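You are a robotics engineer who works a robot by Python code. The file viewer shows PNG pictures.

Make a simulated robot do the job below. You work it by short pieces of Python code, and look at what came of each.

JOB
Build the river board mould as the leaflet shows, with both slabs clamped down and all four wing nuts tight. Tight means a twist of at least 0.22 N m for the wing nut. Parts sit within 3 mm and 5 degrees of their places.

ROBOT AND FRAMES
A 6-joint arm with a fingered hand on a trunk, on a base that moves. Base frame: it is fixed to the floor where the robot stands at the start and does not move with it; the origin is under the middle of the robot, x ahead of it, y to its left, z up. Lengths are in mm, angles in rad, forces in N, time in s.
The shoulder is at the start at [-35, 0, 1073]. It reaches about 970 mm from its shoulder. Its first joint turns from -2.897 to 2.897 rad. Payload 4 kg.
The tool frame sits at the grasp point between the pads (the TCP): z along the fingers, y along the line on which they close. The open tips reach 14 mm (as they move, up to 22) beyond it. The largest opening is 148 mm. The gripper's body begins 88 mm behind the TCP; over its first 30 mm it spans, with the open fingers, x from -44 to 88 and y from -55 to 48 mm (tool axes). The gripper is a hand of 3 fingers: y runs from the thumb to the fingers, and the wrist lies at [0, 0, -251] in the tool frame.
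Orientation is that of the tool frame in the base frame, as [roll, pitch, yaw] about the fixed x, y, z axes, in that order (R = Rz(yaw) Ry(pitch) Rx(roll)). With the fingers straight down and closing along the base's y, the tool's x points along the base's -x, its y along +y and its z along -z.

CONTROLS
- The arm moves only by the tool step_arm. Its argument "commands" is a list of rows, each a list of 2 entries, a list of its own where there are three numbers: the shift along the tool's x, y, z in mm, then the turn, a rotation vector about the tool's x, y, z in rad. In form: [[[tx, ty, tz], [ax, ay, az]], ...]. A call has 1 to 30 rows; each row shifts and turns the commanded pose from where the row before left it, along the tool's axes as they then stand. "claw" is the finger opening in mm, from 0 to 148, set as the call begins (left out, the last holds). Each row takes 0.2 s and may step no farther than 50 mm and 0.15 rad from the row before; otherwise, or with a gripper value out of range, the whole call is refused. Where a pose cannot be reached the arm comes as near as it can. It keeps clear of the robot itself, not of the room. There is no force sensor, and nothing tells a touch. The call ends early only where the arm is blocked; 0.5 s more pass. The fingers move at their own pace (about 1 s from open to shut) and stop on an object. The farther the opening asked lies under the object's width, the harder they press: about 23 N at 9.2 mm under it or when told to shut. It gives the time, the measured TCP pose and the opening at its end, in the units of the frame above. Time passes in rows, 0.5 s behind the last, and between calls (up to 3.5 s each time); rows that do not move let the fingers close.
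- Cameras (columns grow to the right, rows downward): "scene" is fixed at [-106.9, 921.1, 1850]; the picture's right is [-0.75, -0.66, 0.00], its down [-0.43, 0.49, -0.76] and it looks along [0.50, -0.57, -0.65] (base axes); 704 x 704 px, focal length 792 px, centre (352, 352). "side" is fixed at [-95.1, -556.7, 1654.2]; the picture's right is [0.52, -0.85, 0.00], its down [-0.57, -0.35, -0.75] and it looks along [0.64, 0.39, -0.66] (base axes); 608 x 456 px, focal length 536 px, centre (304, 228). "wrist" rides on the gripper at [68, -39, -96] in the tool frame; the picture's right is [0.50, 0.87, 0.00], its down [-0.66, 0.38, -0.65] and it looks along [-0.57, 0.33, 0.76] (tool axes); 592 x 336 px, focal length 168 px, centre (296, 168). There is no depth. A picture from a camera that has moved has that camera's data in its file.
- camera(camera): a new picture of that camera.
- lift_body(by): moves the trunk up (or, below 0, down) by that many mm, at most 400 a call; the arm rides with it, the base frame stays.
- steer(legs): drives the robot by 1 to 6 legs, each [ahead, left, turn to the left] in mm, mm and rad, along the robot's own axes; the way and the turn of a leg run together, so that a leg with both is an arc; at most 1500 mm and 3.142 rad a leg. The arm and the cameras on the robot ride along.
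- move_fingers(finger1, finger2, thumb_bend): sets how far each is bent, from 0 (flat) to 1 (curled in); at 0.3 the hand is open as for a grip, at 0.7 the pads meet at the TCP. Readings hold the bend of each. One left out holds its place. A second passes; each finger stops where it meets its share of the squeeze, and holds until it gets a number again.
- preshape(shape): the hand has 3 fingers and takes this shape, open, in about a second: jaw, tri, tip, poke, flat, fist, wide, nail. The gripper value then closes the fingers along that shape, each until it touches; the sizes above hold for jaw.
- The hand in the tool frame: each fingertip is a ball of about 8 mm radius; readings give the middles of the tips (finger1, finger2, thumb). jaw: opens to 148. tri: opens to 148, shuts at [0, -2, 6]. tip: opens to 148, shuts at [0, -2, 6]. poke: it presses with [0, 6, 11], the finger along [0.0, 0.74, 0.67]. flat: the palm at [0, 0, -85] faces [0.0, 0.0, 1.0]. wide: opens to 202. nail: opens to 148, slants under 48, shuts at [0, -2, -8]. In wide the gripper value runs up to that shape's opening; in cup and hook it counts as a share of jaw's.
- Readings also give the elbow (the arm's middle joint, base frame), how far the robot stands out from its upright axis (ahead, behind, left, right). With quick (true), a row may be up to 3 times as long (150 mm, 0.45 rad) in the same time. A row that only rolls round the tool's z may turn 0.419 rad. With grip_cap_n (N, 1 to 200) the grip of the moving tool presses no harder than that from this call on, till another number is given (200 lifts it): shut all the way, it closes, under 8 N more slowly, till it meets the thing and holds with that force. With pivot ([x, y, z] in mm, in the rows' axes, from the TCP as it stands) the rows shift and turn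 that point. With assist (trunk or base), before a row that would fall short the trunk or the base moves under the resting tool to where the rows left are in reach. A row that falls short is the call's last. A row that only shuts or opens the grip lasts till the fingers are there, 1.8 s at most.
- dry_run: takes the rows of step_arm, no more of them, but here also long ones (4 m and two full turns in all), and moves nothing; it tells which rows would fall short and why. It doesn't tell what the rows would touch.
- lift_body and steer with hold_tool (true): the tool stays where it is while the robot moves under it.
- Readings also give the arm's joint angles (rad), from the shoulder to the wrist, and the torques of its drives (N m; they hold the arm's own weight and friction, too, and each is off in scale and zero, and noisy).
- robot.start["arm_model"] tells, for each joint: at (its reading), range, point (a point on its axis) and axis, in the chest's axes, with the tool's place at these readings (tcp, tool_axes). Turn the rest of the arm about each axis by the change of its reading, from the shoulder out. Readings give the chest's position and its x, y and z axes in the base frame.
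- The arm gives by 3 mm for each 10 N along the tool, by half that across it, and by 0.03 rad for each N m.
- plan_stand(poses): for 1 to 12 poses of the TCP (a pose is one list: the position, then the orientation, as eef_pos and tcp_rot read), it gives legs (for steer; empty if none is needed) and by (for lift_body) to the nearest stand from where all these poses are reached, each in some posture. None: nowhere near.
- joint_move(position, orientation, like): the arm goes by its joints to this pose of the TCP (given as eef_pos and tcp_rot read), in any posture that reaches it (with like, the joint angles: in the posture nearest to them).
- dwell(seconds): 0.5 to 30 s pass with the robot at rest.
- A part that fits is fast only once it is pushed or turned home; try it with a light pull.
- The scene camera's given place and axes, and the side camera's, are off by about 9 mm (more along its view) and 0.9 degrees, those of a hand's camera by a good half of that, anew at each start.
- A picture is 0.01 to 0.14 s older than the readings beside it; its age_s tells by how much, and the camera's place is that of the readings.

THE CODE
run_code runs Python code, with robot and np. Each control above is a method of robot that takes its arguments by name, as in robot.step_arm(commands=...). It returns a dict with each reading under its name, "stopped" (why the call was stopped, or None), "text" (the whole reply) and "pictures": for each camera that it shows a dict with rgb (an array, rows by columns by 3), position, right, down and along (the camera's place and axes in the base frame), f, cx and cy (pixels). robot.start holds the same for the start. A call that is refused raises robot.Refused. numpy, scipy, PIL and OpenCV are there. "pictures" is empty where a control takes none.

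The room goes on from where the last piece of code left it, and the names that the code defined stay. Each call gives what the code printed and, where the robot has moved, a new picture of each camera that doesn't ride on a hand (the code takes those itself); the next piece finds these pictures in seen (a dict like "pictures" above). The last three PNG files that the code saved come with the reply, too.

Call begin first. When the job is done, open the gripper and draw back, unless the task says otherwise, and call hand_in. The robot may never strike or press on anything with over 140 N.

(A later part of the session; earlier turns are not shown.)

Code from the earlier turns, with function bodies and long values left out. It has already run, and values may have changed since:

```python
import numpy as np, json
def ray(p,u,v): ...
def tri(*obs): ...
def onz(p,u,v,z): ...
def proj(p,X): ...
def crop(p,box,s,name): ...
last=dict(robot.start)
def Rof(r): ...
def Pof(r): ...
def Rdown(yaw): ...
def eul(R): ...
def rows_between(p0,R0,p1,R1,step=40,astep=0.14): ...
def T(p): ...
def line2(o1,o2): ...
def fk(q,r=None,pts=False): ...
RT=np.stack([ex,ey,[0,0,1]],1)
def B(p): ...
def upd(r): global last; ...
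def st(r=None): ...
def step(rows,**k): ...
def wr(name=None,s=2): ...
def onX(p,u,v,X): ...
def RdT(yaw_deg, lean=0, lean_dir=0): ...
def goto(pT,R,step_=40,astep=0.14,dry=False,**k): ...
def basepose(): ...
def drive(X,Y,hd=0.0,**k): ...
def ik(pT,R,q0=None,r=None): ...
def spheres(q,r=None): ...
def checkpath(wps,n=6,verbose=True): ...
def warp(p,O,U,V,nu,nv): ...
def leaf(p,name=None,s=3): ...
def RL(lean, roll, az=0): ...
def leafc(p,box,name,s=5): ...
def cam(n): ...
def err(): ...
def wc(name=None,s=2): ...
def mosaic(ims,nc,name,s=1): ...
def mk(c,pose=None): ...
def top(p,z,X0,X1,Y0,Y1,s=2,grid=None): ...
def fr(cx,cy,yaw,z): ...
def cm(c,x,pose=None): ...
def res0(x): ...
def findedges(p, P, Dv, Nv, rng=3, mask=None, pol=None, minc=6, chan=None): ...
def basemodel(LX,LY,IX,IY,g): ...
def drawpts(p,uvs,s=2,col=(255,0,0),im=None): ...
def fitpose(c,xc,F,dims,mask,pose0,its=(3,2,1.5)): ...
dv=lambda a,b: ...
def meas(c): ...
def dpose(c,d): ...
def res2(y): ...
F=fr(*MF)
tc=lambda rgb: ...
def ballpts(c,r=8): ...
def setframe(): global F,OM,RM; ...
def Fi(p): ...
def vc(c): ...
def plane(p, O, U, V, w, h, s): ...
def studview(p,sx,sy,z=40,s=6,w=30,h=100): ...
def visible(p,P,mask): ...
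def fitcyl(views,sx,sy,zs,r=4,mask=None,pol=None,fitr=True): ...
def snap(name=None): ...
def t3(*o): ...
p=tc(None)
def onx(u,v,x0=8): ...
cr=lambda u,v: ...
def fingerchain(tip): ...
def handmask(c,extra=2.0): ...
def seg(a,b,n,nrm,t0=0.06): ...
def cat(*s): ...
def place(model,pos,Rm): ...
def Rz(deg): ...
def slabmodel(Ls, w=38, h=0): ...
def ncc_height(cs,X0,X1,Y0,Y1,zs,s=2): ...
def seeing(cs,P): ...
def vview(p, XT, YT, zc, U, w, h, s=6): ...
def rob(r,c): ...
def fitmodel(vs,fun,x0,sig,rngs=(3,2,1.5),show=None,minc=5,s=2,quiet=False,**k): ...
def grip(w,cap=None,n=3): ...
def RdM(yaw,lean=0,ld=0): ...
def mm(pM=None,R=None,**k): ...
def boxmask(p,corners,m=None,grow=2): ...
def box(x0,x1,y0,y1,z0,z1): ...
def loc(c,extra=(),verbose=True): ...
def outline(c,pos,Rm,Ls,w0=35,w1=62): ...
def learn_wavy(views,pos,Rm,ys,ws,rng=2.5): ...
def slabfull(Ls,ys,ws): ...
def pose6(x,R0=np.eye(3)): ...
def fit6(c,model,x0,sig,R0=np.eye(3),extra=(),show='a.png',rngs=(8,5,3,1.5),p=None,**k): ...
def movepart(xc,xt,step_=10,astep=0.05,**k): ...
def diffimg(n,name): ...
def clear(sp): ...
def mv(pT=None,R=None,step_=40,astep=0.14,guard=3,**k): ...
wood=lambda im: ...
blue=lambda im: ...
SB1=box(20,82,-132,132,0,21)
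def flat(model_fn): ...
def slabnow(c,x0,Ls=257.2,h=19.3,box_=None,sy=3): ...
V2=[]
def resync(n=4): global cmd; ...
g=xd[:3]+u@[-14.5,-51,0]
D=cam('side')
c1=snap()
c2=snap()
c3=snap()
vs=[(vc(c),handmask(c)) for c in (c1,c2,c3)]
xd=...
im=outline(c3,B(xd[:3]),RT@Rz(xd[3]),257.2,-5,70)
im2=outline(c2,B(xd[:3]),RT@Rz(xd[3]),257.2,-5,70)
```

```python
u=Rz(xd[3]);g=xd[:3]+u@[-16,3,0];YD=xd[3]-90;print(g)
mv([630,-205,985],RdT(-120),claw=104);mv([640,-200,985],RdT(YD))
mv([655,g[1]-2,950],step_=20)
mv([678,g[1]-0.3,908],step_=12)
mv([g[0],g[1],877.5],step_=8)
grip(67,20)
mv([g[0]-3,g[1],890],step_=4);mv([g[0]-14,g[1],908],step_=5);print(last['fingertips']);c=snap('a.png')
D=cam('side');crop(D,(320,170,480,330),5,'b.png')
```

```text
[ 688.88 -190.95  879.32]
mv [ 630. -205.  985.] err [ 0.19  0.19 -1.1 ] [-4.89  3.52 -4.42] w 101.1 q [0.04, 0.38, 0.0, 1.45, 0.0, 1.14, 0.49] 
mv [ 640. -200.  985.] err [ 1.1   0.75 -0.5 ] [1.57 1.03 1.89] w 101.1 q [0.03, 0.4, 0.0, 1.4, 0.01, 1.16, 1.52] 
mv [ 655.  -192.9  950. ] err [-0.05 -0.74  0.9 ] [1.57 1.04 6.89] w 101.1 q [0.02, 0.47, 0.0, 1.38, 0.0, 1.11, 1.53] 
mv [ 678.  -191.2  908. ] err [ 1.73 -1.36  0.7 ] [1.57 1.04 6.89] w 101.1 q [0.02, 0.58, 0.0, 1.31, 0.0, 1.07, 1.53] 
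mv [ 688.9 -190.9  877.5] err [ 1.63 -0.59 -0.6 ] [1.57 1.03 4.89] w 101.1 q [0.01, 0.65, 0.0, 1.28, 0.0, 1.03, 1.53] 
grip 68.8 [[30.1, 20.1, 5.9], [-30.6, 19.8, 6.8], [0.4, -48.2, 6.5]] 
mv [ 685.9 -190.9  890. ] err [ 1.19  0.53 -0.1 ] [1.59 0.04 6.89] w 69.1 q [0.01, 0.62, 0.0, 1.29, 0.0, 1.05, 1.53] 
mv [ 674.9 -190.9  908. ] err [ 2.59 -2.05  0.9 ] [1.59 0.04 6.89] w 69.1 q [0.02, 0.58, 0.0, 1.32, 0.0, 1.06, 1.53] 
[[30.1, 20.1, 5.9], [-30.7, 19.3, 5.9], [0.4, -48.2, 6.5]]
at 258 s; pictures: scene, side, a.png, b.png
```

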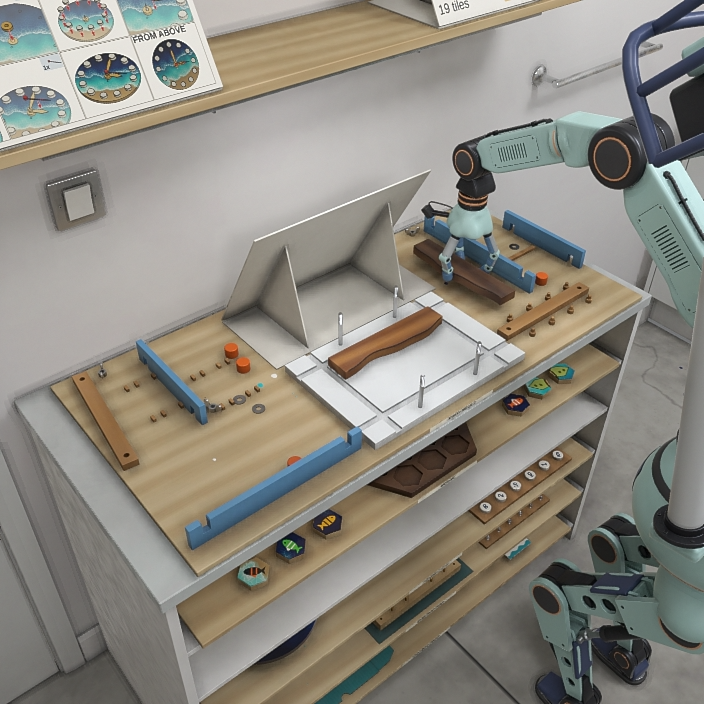

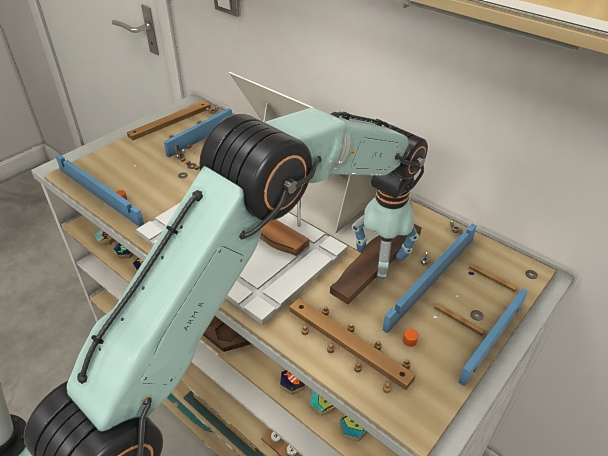

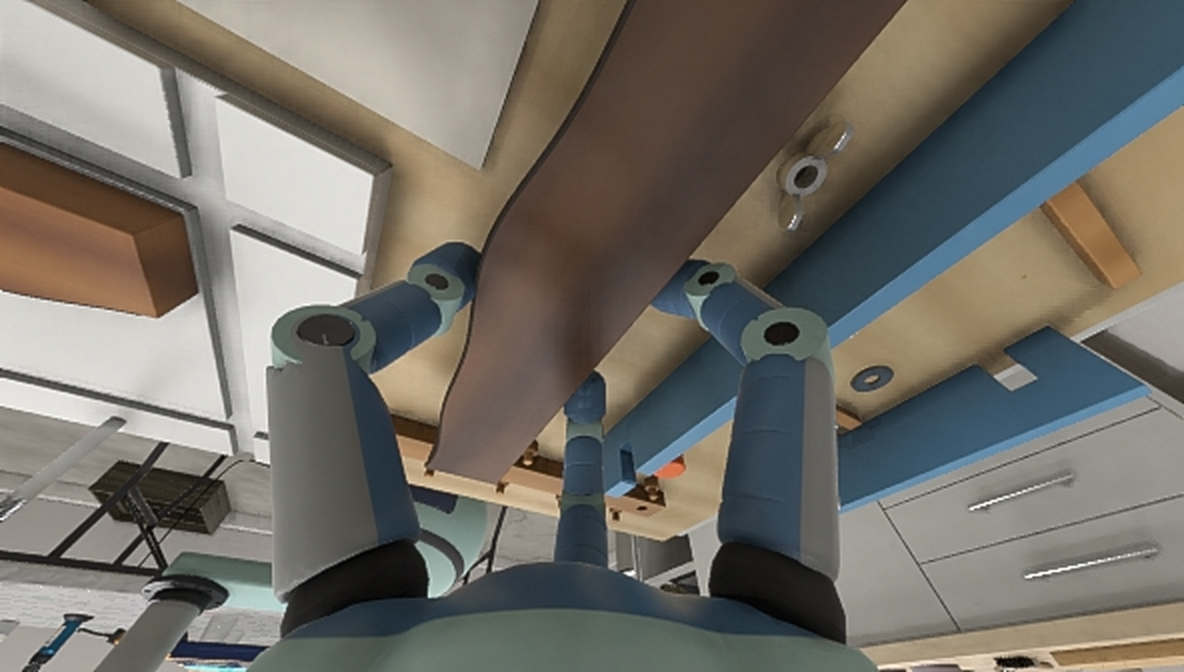

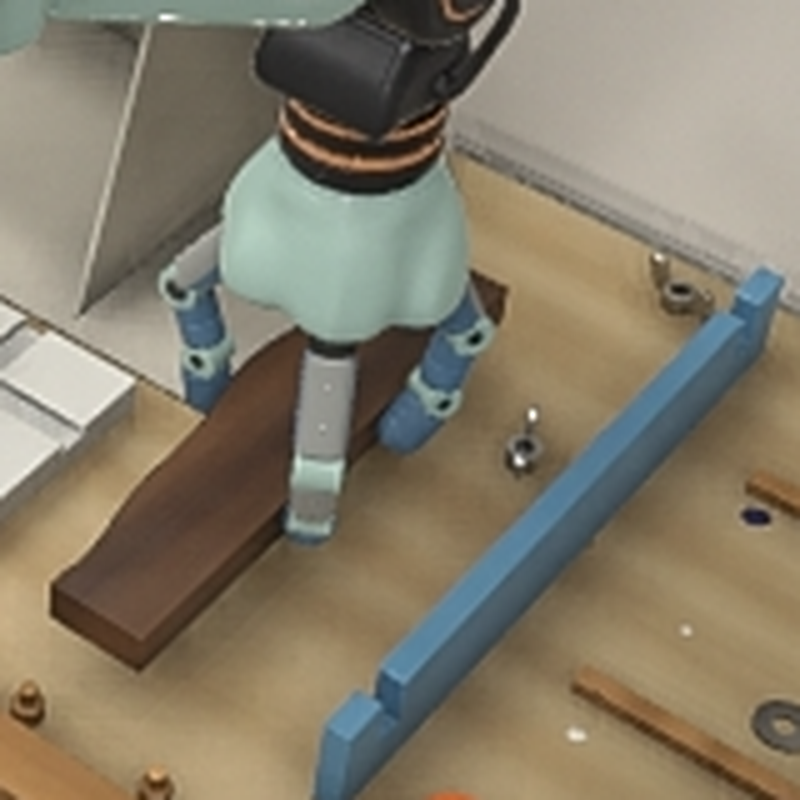

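```python
mv([630,-195,945],step_=12);mv([540,-190,1005],step_=25)
for yw in (-90,0,90): mv(None,RdT(yw),astep=0.13)
mm([-60,-3,125],RdM(90),step_=25)
mm([-62,-3,60],step_=15);mm([-63,-3,24],step_=8)
print(last['fingertips'])
c=snap();SB2=box(-82,-18,-132,132,0,21)
p=loc(c,[SB1,box(-82,-18,-132,132,5,28)])
x2=fitmodel([(p,handmask(c))],flat(lambda x:slabmodel(257.2)),[-77,0,19.3+6.5,180],[5,5,.01,2],rngs=(8,5,3,1.5),show='a.png',pol=1)
```

```text
mv [ 630. -195.  945.] err [ 1.19 -0.39 -0.2 ] [ 2.64 -1.94  5.89] w 69.1 q [0.02, 0.41, 0.0, 1.5, 0.01, 1.04, 1.52] 
mv [ 540. -190. 1005.] err [ 1.72 -0.5   0.3 ] [ 2.64 -1.94  5.89] w 69.1 q [0.02, 0.13, 0.0, 1.78, 0.0, 1.05, 1.53] 
mv [ 540. -190. 1005.] err [ 1.76 -0.19  0.6 ] [ 0.   -0.59  2.98] w 69.1 q [0.02, 0.13, 0.0, 1.78, 0.0, 1.05, -0.02] 
mv [ 540. -190. 1005.] err [1.83 1.75 0.1 ] [ 0.59 -2.    1.19] w 69.1 q [0.01, 0.13, 0.0, 1.78, 0.0, 1.05, -1.59] 
Traceback (most recent call last):
  File "code61", line 3, in <module>
    for yw in (-90,0,90): mv(None,RdT(yw),astep=0.13)
                          ~~^^^^^^^^^^^^^^^^^^^^^^^^^
  File "code47", line 19, in mv
    if e>2 or min(v[0] for v in cl.values())<guard: raise RuntimeError(f'guard t={t} ikerr={e:.1f} {cl} q={q}')
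                                                    ^^^^^^^^^^^^^^^^^^^^^^^^^^^^^^^^^^^^^^^^^^^^^^^^^^^^^^^^^^^
RuntimeError: guard t=1.0 ikerr=26.3 {'card': (147, 'hand-120'), 'wall': (335, 'cam'), 'shelf': (140, 'hand-251')} q=[-0.05  0.12  0.    1.79 -0.08  1.04 -3.  ]
at 267 s; pictures: scene, side
```

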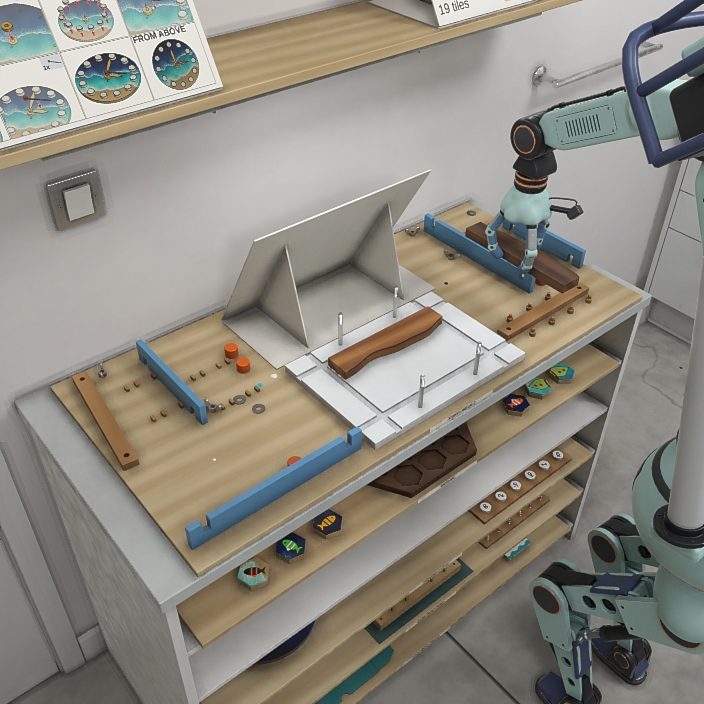

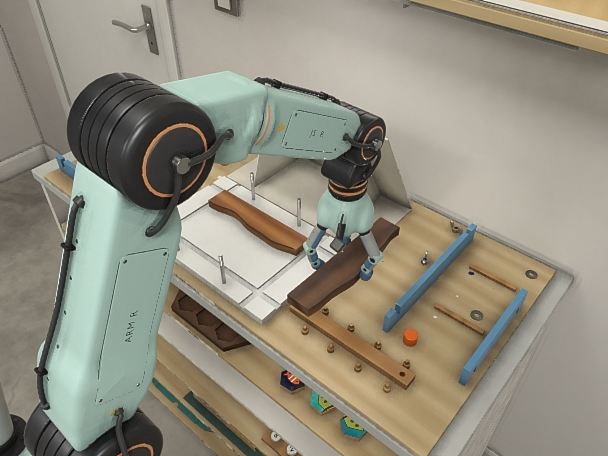

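```python
mm([-50,-100,128],RdM(45),step_=25)
mm([-60,-3,125],RdM(90),step_=25)
mm([-62,-3,60],step_=15);mm([-63,-3,24],step_=8)
print(last['fingertips'])
c=snap();SB2=box(-82,-18,-132,132,0,21)
p=loc(c,[SB1,box(-82,-18,-132,132,5,28)])
x2=fitmodel([(p,handmask(c))],flat(lambda x:slabmodel(257.2)),[-77,0,19.3+6.5,180],[5,5,.01,2],rngs=(8,5,3,1.5),show='a.png',pol=1)
```

```text
mv [ 500.8  -14.4 1005.5] err [ 0.55 -0.29 -1.99] [-7.5   0.9  -1.23] w 69.1 q [-0.42, 0.13, 0.0, 1.81, -0.09, 1.05, -1.91] 
mv [ 489.6   82.4 1002.5] err [ 1.    1.56 -1.49] [ 1.04 -3.58 -1.64] w 69.1 q [-0.62, 0.23, 0.0, 1.69, -0.12, 1.08, -2.49] 
mv [487.6  82.4 937.5] err [ 1.34 -0.53 -2.19] [ 3.02 -1.55 -0.64] w 69.1 q [-0.6, 0.3, 0.0, 1.78, -0.13, 0.91, -2.48] 
mv [486.6  82.4 901.5] err [ 1.19 -0.92 -1.09] [ 3.01 -0.55 -0.64] w 69.1 q [-0.6, 0.35, 0.0, 1.81, -0.13, 0.83, -2.47] 
[[30.1, 20.1, 5.9], [-30.7, 18.5, 4.6], [0.4, -48.2, 6.5]]
loc d [-0.06  0.01 -0.42 -1.04  0.1  -0.4 ] tcp [-61.1   -3.94  22.6 ] tilt [ 2.31 -0.64 -2.52]
fit [-78.03  -3.12  25.8  179.95] sd [0.04 0.18 0.01 0.03] n [34] med 0.047
at 273 s; pictures: scene, side, a.png
```

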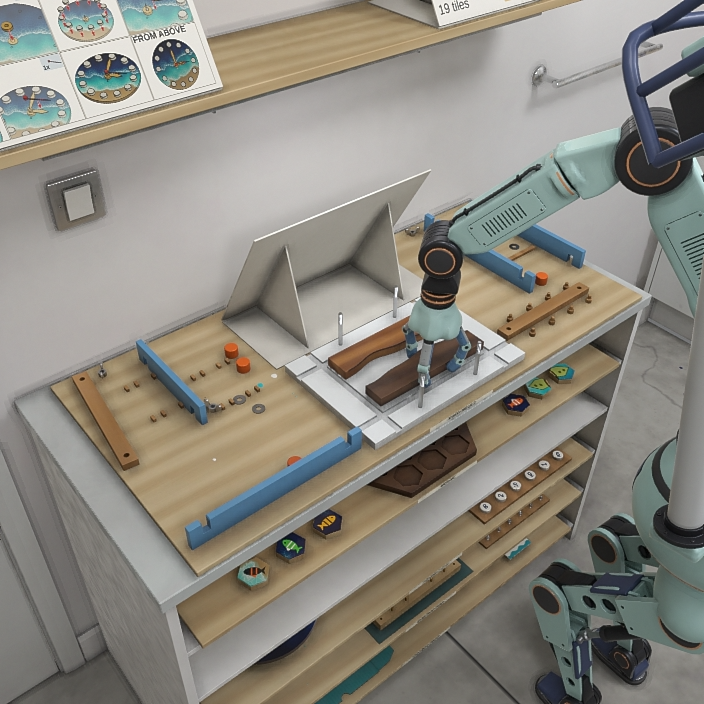

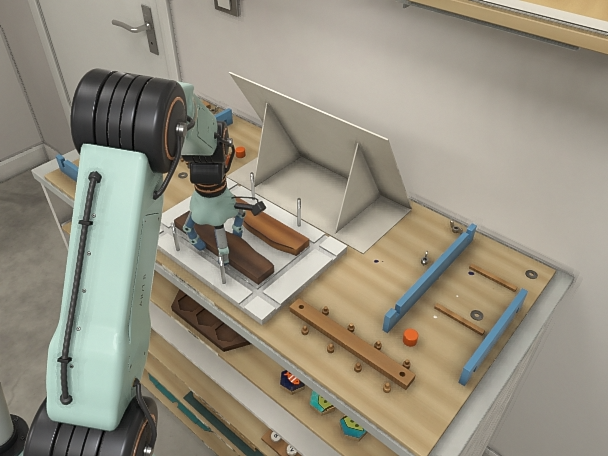

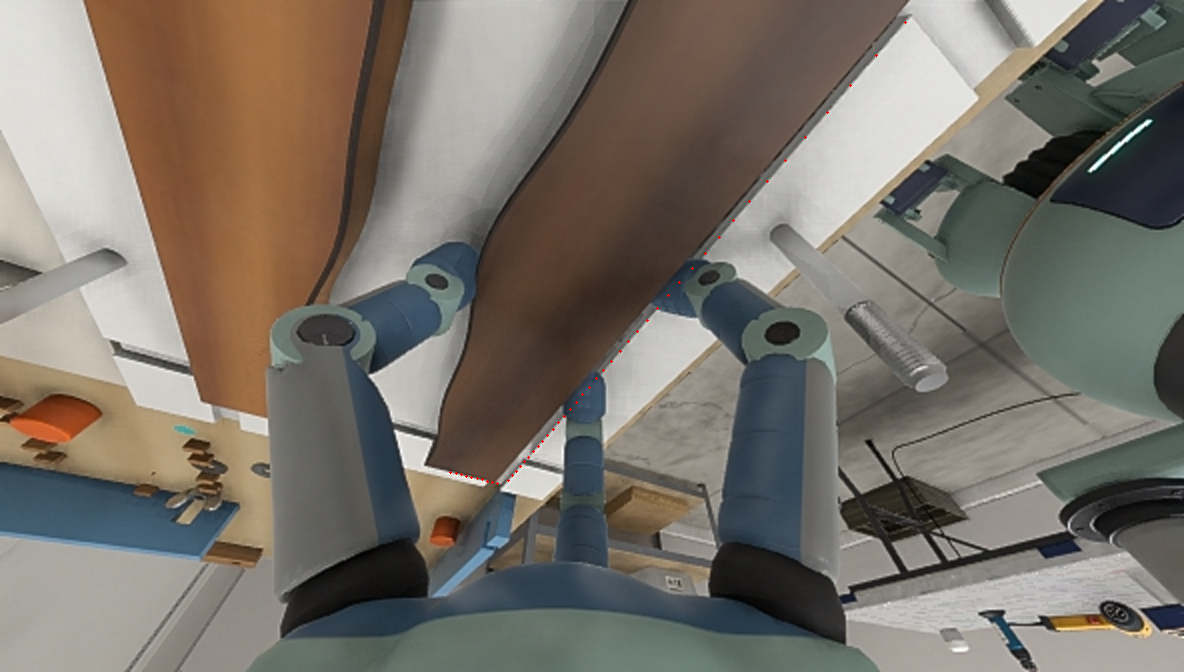

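```python
woodn=lambda im: 400*(im[...,0]-im[...,2])/(im.sum(2)+30)
def slabnow(c,x0,Ls=257.2,h=19.3,sy=3,show=None,occ=None,rngs=(4,2.5,1.5)):
    p=loc(c,occ or [SB1,SB2],verbose=False)
    x=fitmodel([(p,handmask(c))],flat(lambda x:slabmodel(Ls)),[x0[0],x0[1],h,x0[3]],[3,sy,.01,1],chan=woodn,pol=-1,quiet=True,show=show,rngs=rngs,minc=3)
    a=np.radians((x[3]+90)%180-90)
    print('slab',x,'x at y=+128,-128',np.round([x[0]-a*128,x[0]+a*128],2),'tcp',Fi(c['v'][0]));return x
mm([-65,-2,17.5],step_=3)
x2=slabnow(snap(),[-77,0,19.3,180],show='a.png')
```

```text
mv [484.6  83.4 895. ] err [ 1.44 -1.09  1.11] [-5.05  3.53 -0.65] w 69.1 q [-0.6, 0.36, 0.0, 1.82, -0.14, 0.83, -2.46] 
slab [-76.84   0.31  19.3  178.81] x at y=+128,-128 [-74.18 -79.51] tcp [-63.25  -2.99  17.69]
at 274 s; pictures: scene, side, a.png
```

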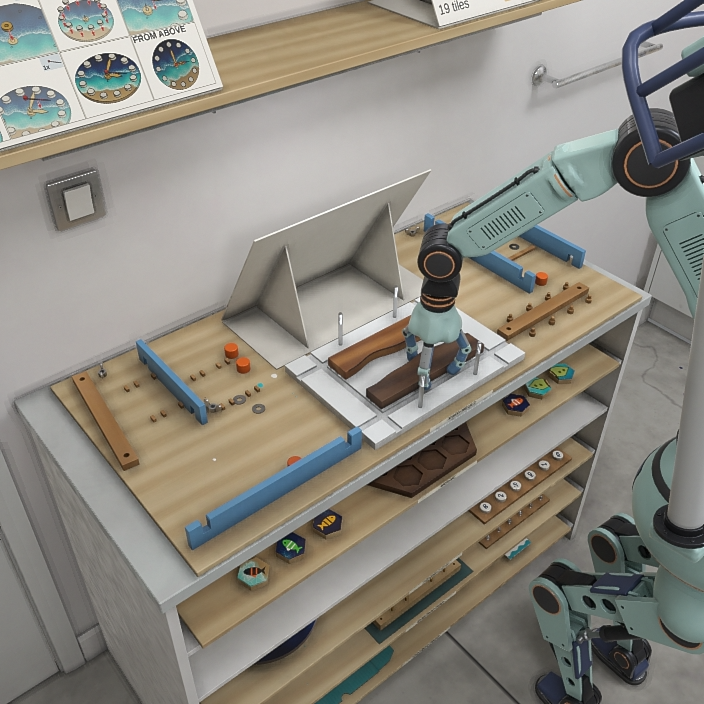

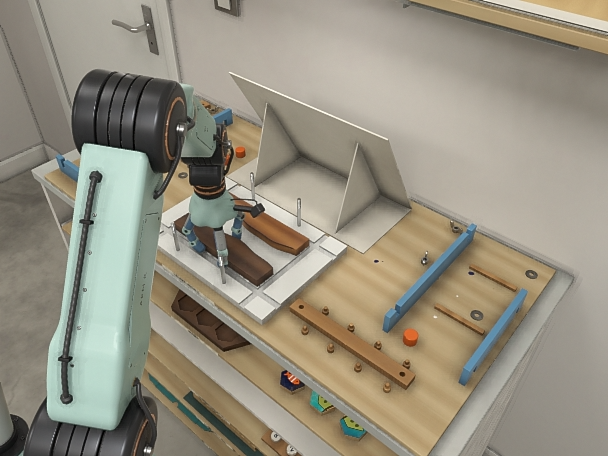

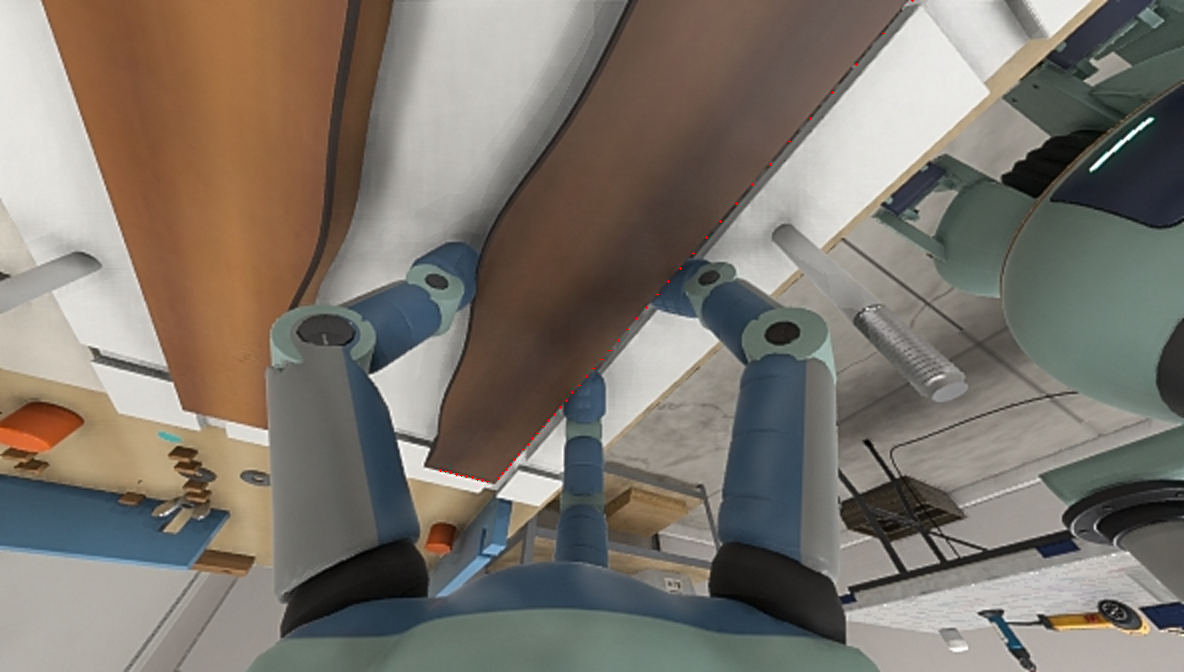

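```python
mm([-66,-2.3,17.5],RdM(91.1),step_=3)
x2=slabnow(snap(),[-78,0,19.3,180])
grip(92)
mm([-66,-2.3,60],step_=12);mm([-50,0,110],claw=148)
A2=[]
for (px,py,pz,yaw) in ((-40,-60,110,60),(-40,70,110,-110),(-20,0,120,-200)):
    if yaw==-110: mm([-40,0,110],RdM(-20))
    mm([px,py,pz],RdM(yaw));A2.append(snap())
vs=[(loc(c,[SB1,SB2]),handmask(c)) for c in A2]
x2=fitmodel(vs,flat(lambda x:slabmodel(x[4])),[-78,0,19.3,180,257.2],[3,3,1,1,2],show='a.png',chan=woodn,pol=-1,s=1,minc=3)
```

```text
mv [483.6  83.  895. ] err [ 1.22 -0.78  0.61] [-1.05  1.56 -3.84] w 69.1 q [-0.6, 0.36, 0.0, 1.82, -0.14, 0.82, -2.48] 
slab [-78.25   0.22  19.3  179.8 ] x at y=+128,-128 [-77.8  -78.69] tcp [-64.44  -2.93  17.71]
grip 92.7 [[47.0, 27.3, 6.2], [-46.1, 27.3, 6.0], [0.6, -53.5, 6.2]] 
mv [483.6  83.  937.5] err [ 1.74 -0.28 -2.29] [-3.11  3.5  -1.84] w 92.7 q [-0.61, 0.3, 0.0, 1.78, -0.13, 0.92, -2.49] 
mv [499.5  85.6 987.5] err [ 2.63  0.05 -0.89] [-1.11  3.56 -1.84] w 147.7 q [-0.61, 0.27, 0.0, 1.66, -0.12, 1.07, -2.51] 
mv [510.3  25.7 987.5] err [ 0.23 -0.35  0.91] [-2.22  4.22 -0.04] w 147.8 q [-0.48, 0.21, 0.0, 1.74, -0.1, 1.04, -2.1] 
mv [509.5  85.7 987.5] err [ 1.15 -0.63 -0.79] [-4.    2.47 -3.96] w 147.8 q [-0.6, 0.29, 0.0, 1.63, -0.12, 1.08, -0.59] 
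mv [508.6 155.7 987.5] err [ 1.33 -0.61 -0.09] [-1.36  2.16 -0.17] w 147.8 q [-0.71, 0.4, 0.0, 1.47, -0.13, 1.14, 1.09] 
mv [529.5  86.  997.5] err [ 0.78 -0.51 -2.19] [-1.17  1.47 -5.37] w 147.8 q [-0.57, 0.32, 0.0, 1.55, -0.11, 1.13, 2.53] 
loc d [ 0.47 -0.49 -0.99  1.05 -0.36 -1.35] tcp [-39.38 -61.44 109.33] tilt [   -4.02     0.78 -1746.74]
loc d [ 0.47  0.13 -0.18 -1.16  0.81  0.19] tcp [-38.51  69.17 109.13] tilt [  -1.23    3.95 1571.37]
loc d [ 0.08  0.4  -0.25 -1.01  0.34  1.5 ] tcp [-18.44  -0.71 118.05] tilt [-0.85  2.18 -4.45]
fit [-77.76   0.19  19.2  180.08 257.56] sd [0.04 0.04 0.09 0.02 0.07] n [56, 60, 50] med 0.126
at 287 s; pictures: scene, side, a.png
```

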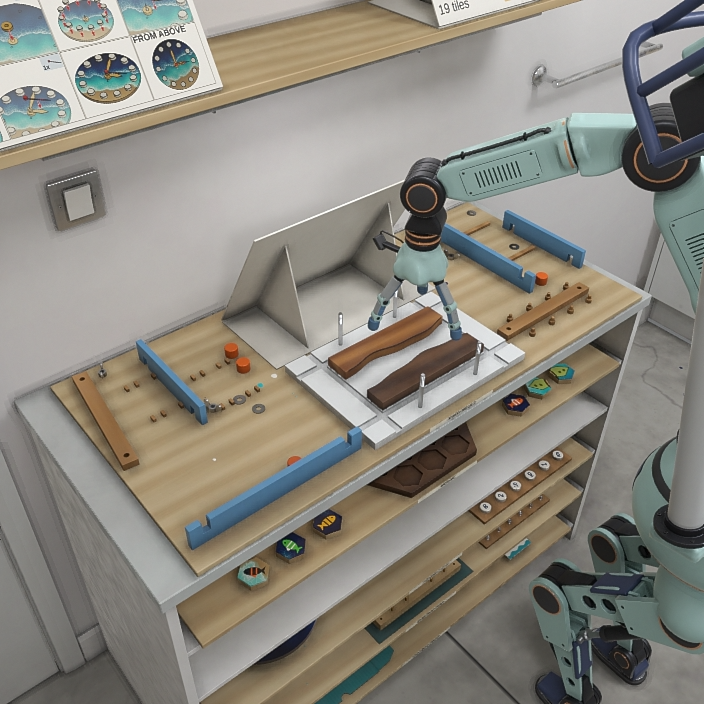

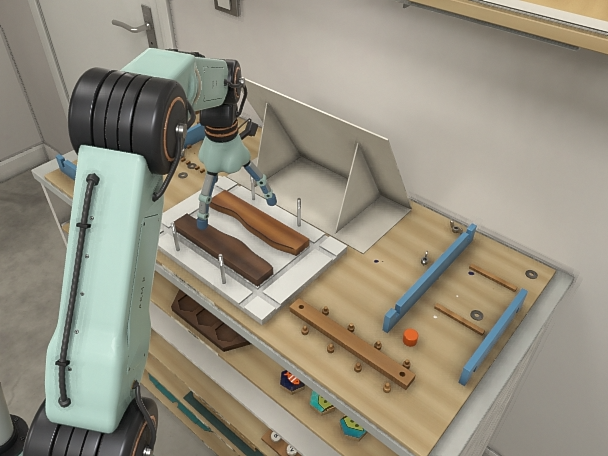

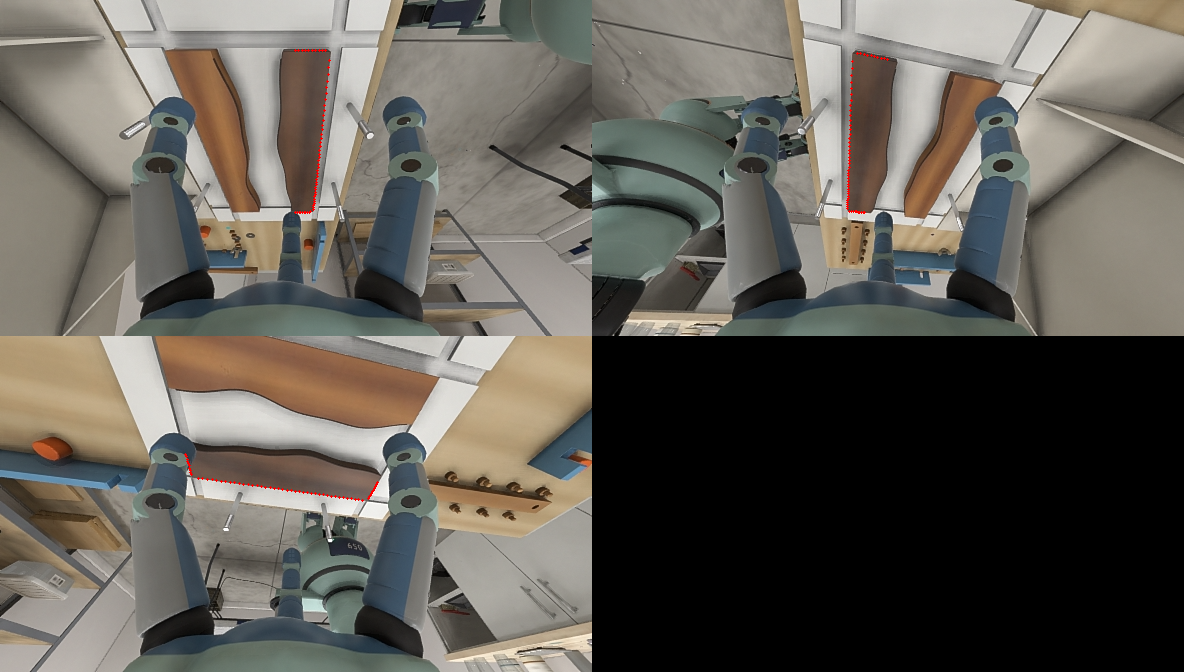

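```python
def wallmodel(Lw,Tw,H,camp,notch,nd=None,nw=13.5,up=True,sil=False):
    # origin bottom centre, length along y; camp = camera in the wall's frame
    S=[];h=Tw/2;cx,cy,cz=camp;nd=nd or H/2
    ends=[(-Lw/2,-notch-nw/2,3),(-notch+nw/2,notch-nw/2,36),(notch+nw/2,Lw/2,3)];full=[(-Lw/2,Lw/2,44)]
    for s in(-1,1):
        side=s*cx>h+2
        if not(sil and side):
            for a,b,n in (ends if up else full): S.append(seg([s*h,a,H],[s*h,b,H],n,[s,0,0],0.15 if n<5 else 0.02))
        if side:
            for a,b,n in (full if up else ends): S.append(seg([s*h,a,0],[s*h,b,0],n,[s*.2,0,-1],0.15 if n<5 else 0.02))
        for e in(-1,1):
            endv=e*cy>Lw/2+2
            if (side!=endv) or (side and endv and not sil): S.append(seg([s*h,e*Lw/2,0],[s*h,e*Lw/2,H],8,[s*.1,e,0] if side else [s,0,0],0.12))
            if side:
                z0,z1=(H-nd,H) if up else (0,nd)
                # the notch edge on the camera's side hides what is behind it
                k=1 if cy>e*notch else -1
                S.append(seg([s*h,e*notch+k*nw/2,z0],[s*h,e*notch+k*nw/2,z1],4,[0,-k,0],0.2))
    for e in(-1,1):
        S.append(seg([-h,e*Lw/2,H],[h,e*Lw/2,H],3,[0,e,0],0.25))
    return cat(*S)
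def wallfun(Lw=None,H=None,notch=136,up=True,Tw=12,frame='T',sil=False):
    store={}
    def fun(x,p):
        if frame=='T': pos,Rm=B(x[:3]),RT@Rz(x[3])
        else: pos,Rm=F(x[:3]),RM@Rz(x[3])
        key=id(p)
        if key not in store: store[key]=(p['position']-pos)@Rm
        l=Lw or x[4];hh=H or x[5];t=Tw or x[6]
        return place(wallmodel(l,t,hh,store[key],notch,up=up,sil=sil),pos,Rm)
    return fun
mv([560,-200,1010],RdT(-150));mv([680,-270,1000],RdT(-130));c4=snap();mv([700,-290,990],RdT(-60));c5=snap();mv([690,-330,990],RdT(20));c6=snap()
print(t3((vc(V2[-1]),481/2,133/2),(vc(c2),1102-592,133)))
mosaic([top(vc(q),903,540,930,-470,-230,2.5,50) for q in (c4,c5,c6)],3,'a.png')
```

```text
mv [ 560. -200. 1010.] err [ 1.97 -0.67 -1.8 ] [ 5.12 -1.65  6.19] w 147.8 q [0.04, 0.18, 0.0, 1.7, 0.02, 1.09, 1.0] 
mv [ 680. -270. 1000.] err [ 0.57 -1.84  0.8 ] [1.54 3.4  2.11] w 147.8 q [0.16, 0.53, 0.0, 1.14, 0.03, 1.3, 0.53] 
mv [ 700. -290.  990.] err [ 1.05 -0.91  0.2 ] [-0.06 -1.88  5.39] w 147.8 q [0.18, 0.61, 0.0, 1.02, 0.03, 1.34, -0.71] 
mv [ 690. -330.  990.] err [ 0.67 -1.49 -0.2 ] [-0.82  3.96  2.31] w 147.8 q [0.25, 0.61, 0.0, 1.03, 0.04, 1.33, -2.18] 
(array([ 891.  , -275.37,  906.3 ]), [1.0, 1.0])
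at 295 s; pictures: scene, side, a.png
```

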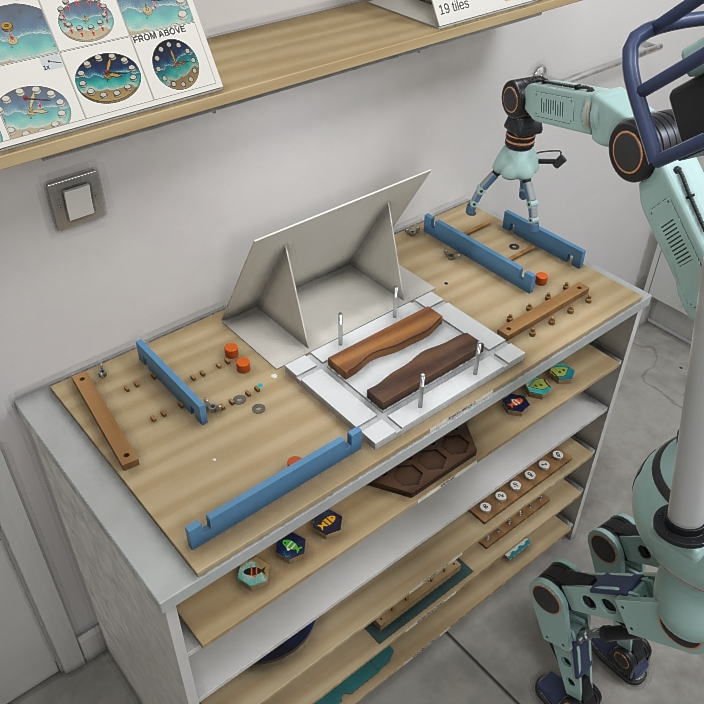

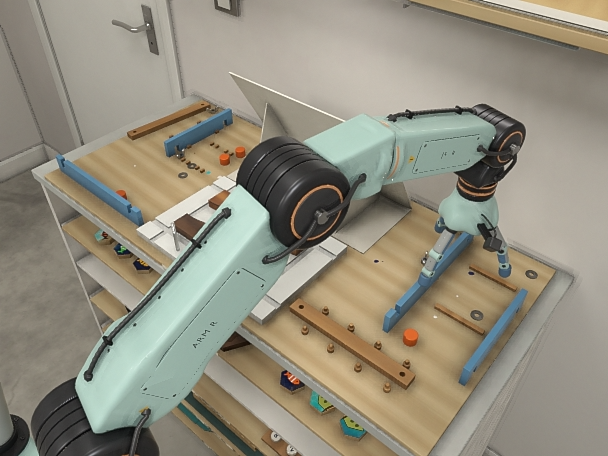

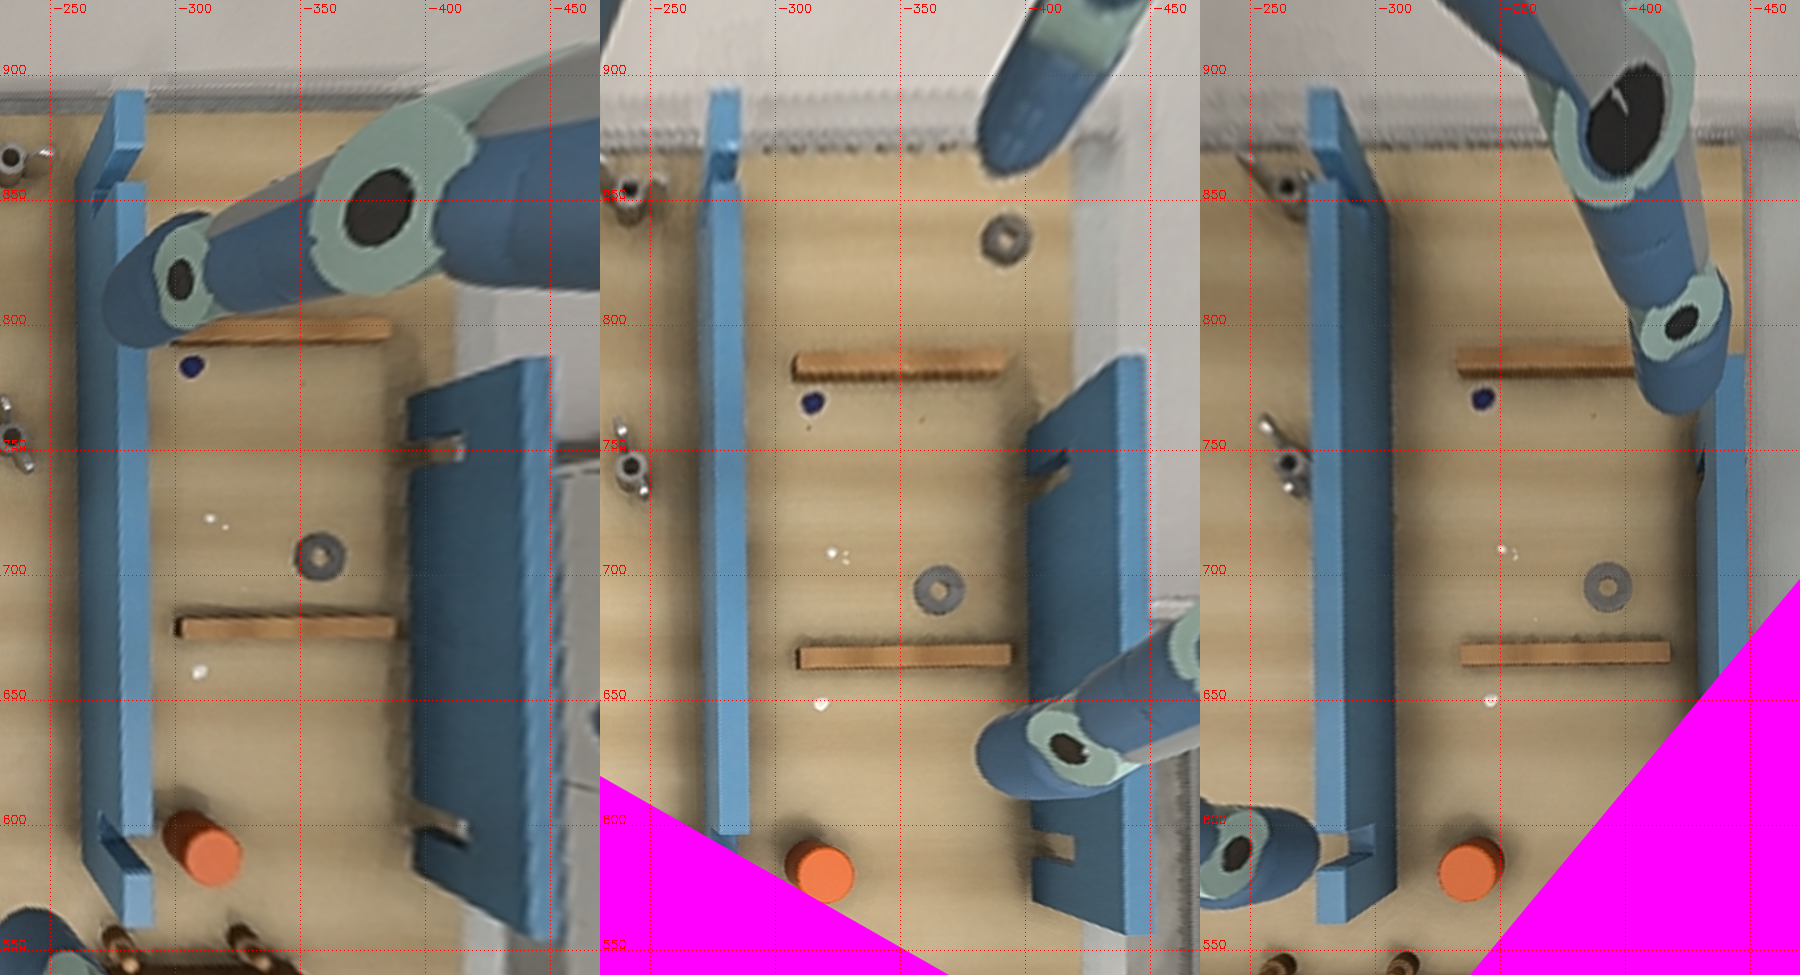

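```python
vs=[(vc(c),handmask(c)) for c in (c4,c5,c6,c2,c3,V2[-1])]
xw=fitmodel(vs,wallfun(Tw=None),[727,-281.5,860,-89.2,332,46,12],[5,5,.05,3,5,5,1],show='a.png',s=1,rngs=(4,2.5,1.5))
xw2=fitmodel(vs[:3]+vs[-1:],wallfun(Tw=None,notch=86,up=False),[672,-443,860,-89.2,230,46,12],[5,5,.05,3,5,5,1],rngs=(4,2.5,1.5))
p=vc(c4);im=warp(p,B(xw[:3]+Rz(xw[3])@[-6,175,55]),B(Rz(xw[3])@[0,-1,0])/5,np.array([0,0,-1.])/5,1750,300)
im2=warp(p,B(xw2[:3]+Rz(xw2[3])@[-6,175,55]),B(Rz(xw2[3])@[0,-1,0])/5,np.array([0,0,-1.])/5,1750,300)
mosaic([im,im2],1,'b.png')
```

```text
fit [ 726.65 -282.02  860.19  -89.34  330.2    45.07   11.49] sd [0.04 0.02 0.04 0.01 0.09 0.06 0.03] n [144, 136, 155, 124, 131, 105] med 0.198
fit [ 671.56 -442.8   860.04  -89.26  230.1    44.74   11.51] sd [0.05 0.03 0.04 0.02 0.11 0.07 0.04] n [152, 120, 74, 41] med 0.192
at 295 s; pictures: a.png, b.png
```

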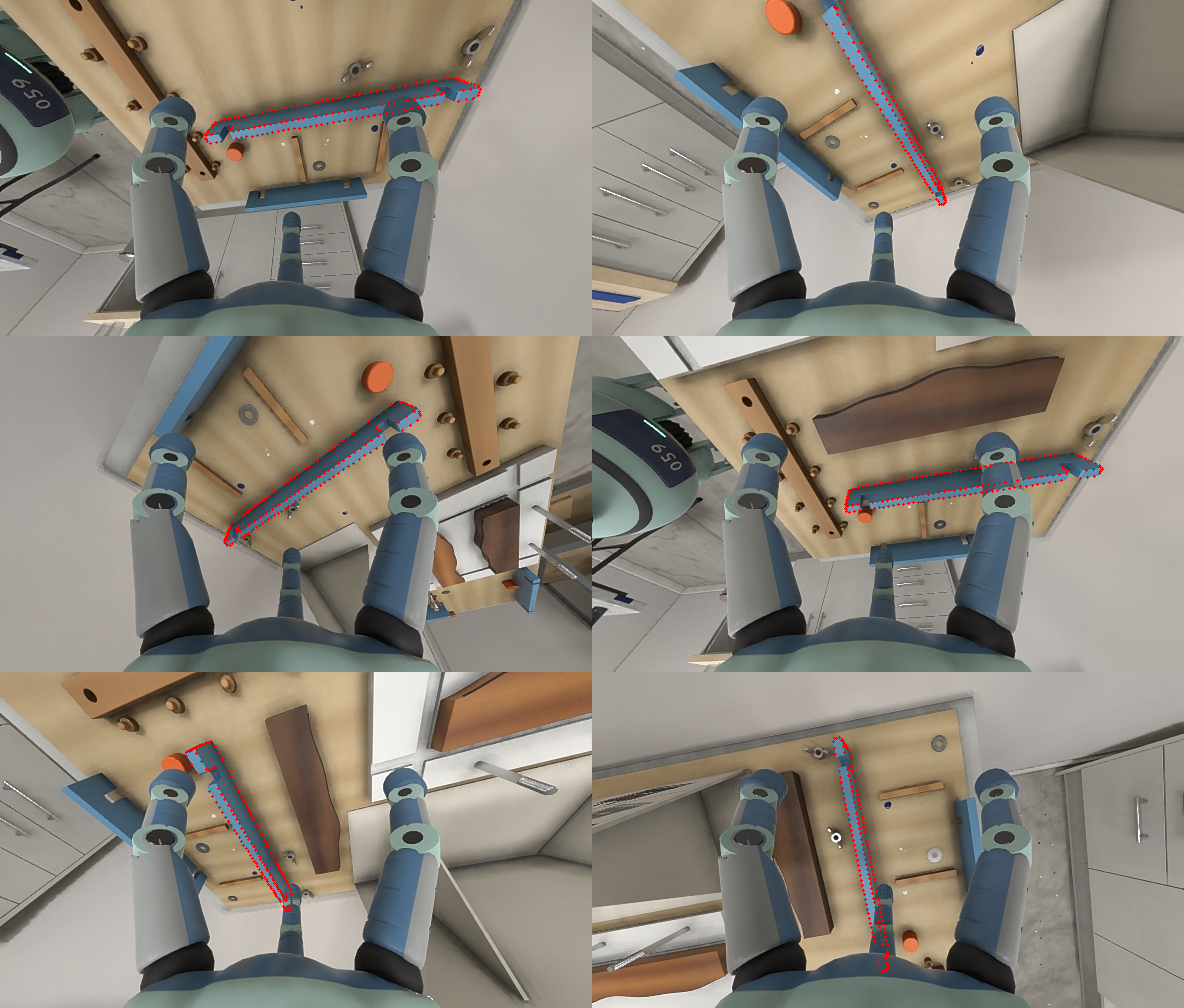

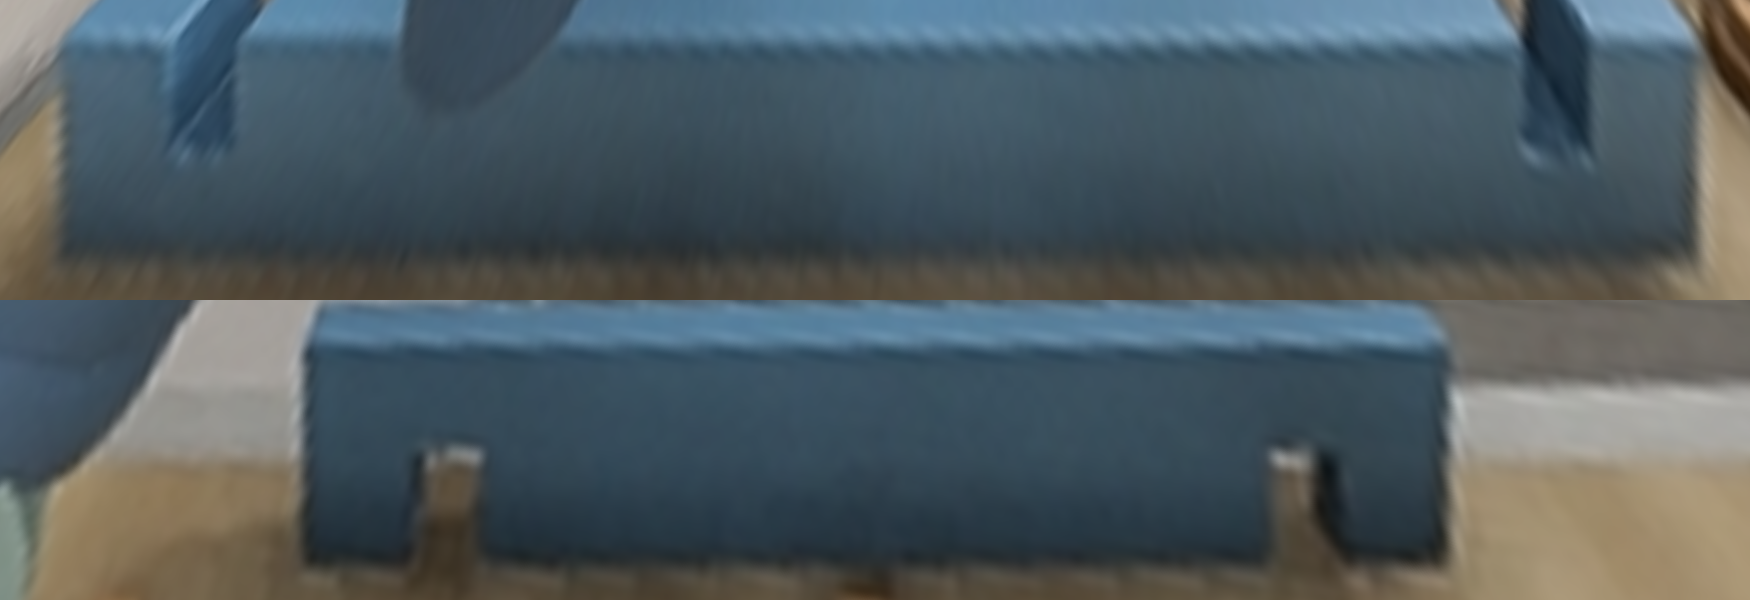

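```python
yw=xw[3]+90;g=xw[:3]+Rz(yw)@[0,5.3,0];print(g,yw)
mv([g[0],g[1],960],RdT(yw),claw=50)
mv([g[0],g[1],903],step_=10)
c=snap();xq=fitmodel([(vc(c),handmask(c))],wallfun(330,45),xw[:4],[1,2,.05,1]);print(T(c['m'][0]))
```

```text
[ 726.59 -276.72  860.19] 0.6636578956963177
mv [ 726.6 -276.7  960. ] err [-0.22 -1.65  1.6 ] [-2.57 -2.03  1.6 ] w 86.5 q [0.15, 0.71, 0.0, 0.91, 0.03, 1.34, -1.74] 
mv [ 726.6 -276.7  903. ] err [ 1.38 -0.35  0.  ] [-4.58 -1.06  1.6 ] w 50.1 q [0.15, 0.76, 0.0, 0.99, 0.02, 1.21, -1.74] 
fit [ 727.93 -281.21  860.16  -89.29] sd [0.4  0.03 0.05 0.02] n [106] med 0.113
[ 727.62 -277.88  902.73]
at 298 s; pictures: scene, side
```

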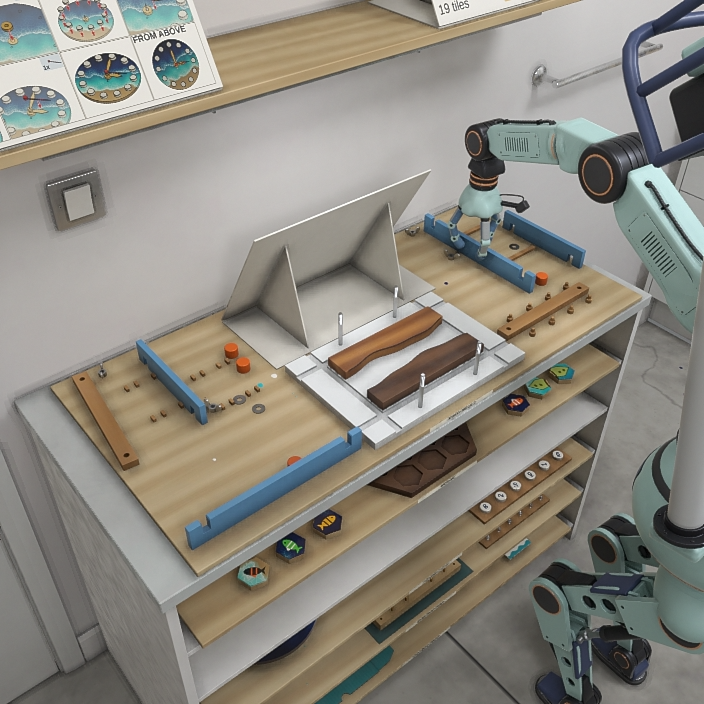

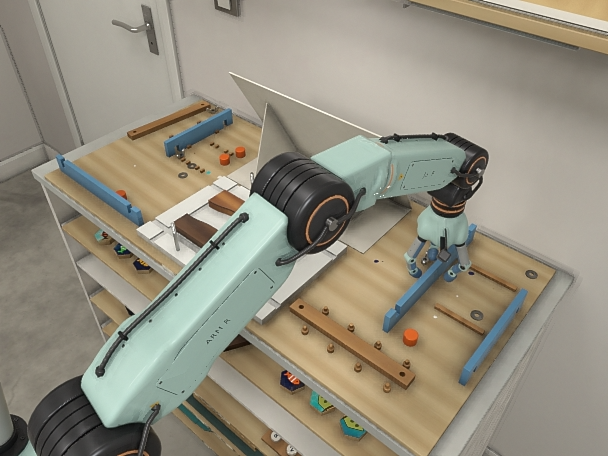

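```python
grip(11,20);c=snap('b.png')
mv([g[0],g[1],928],step_=5);print(last['fingertips']);c=snap('a.png')
```

```text
grip 18.6 [[5.9, 6.6, 2.2], [-6.4, 6.5, 2.2], [0.2, -15.5, 5.3]] 
mv [ 726.6 -276.7  928. ] err [ 1.2   0.12 -0.2 ] [-4.58 -1.06  1.6 ] w 18.1 q [0.15, 0.74, 0.0, 0.96, 0.02, 1.26, -1.74] 
[[5.9, 6.6, 2.2], [-6.4, 6.5, 2.2], [0.5, -16.2, 5.4]]
at 301 s; pictures: scene, side, b.png, a.png
```

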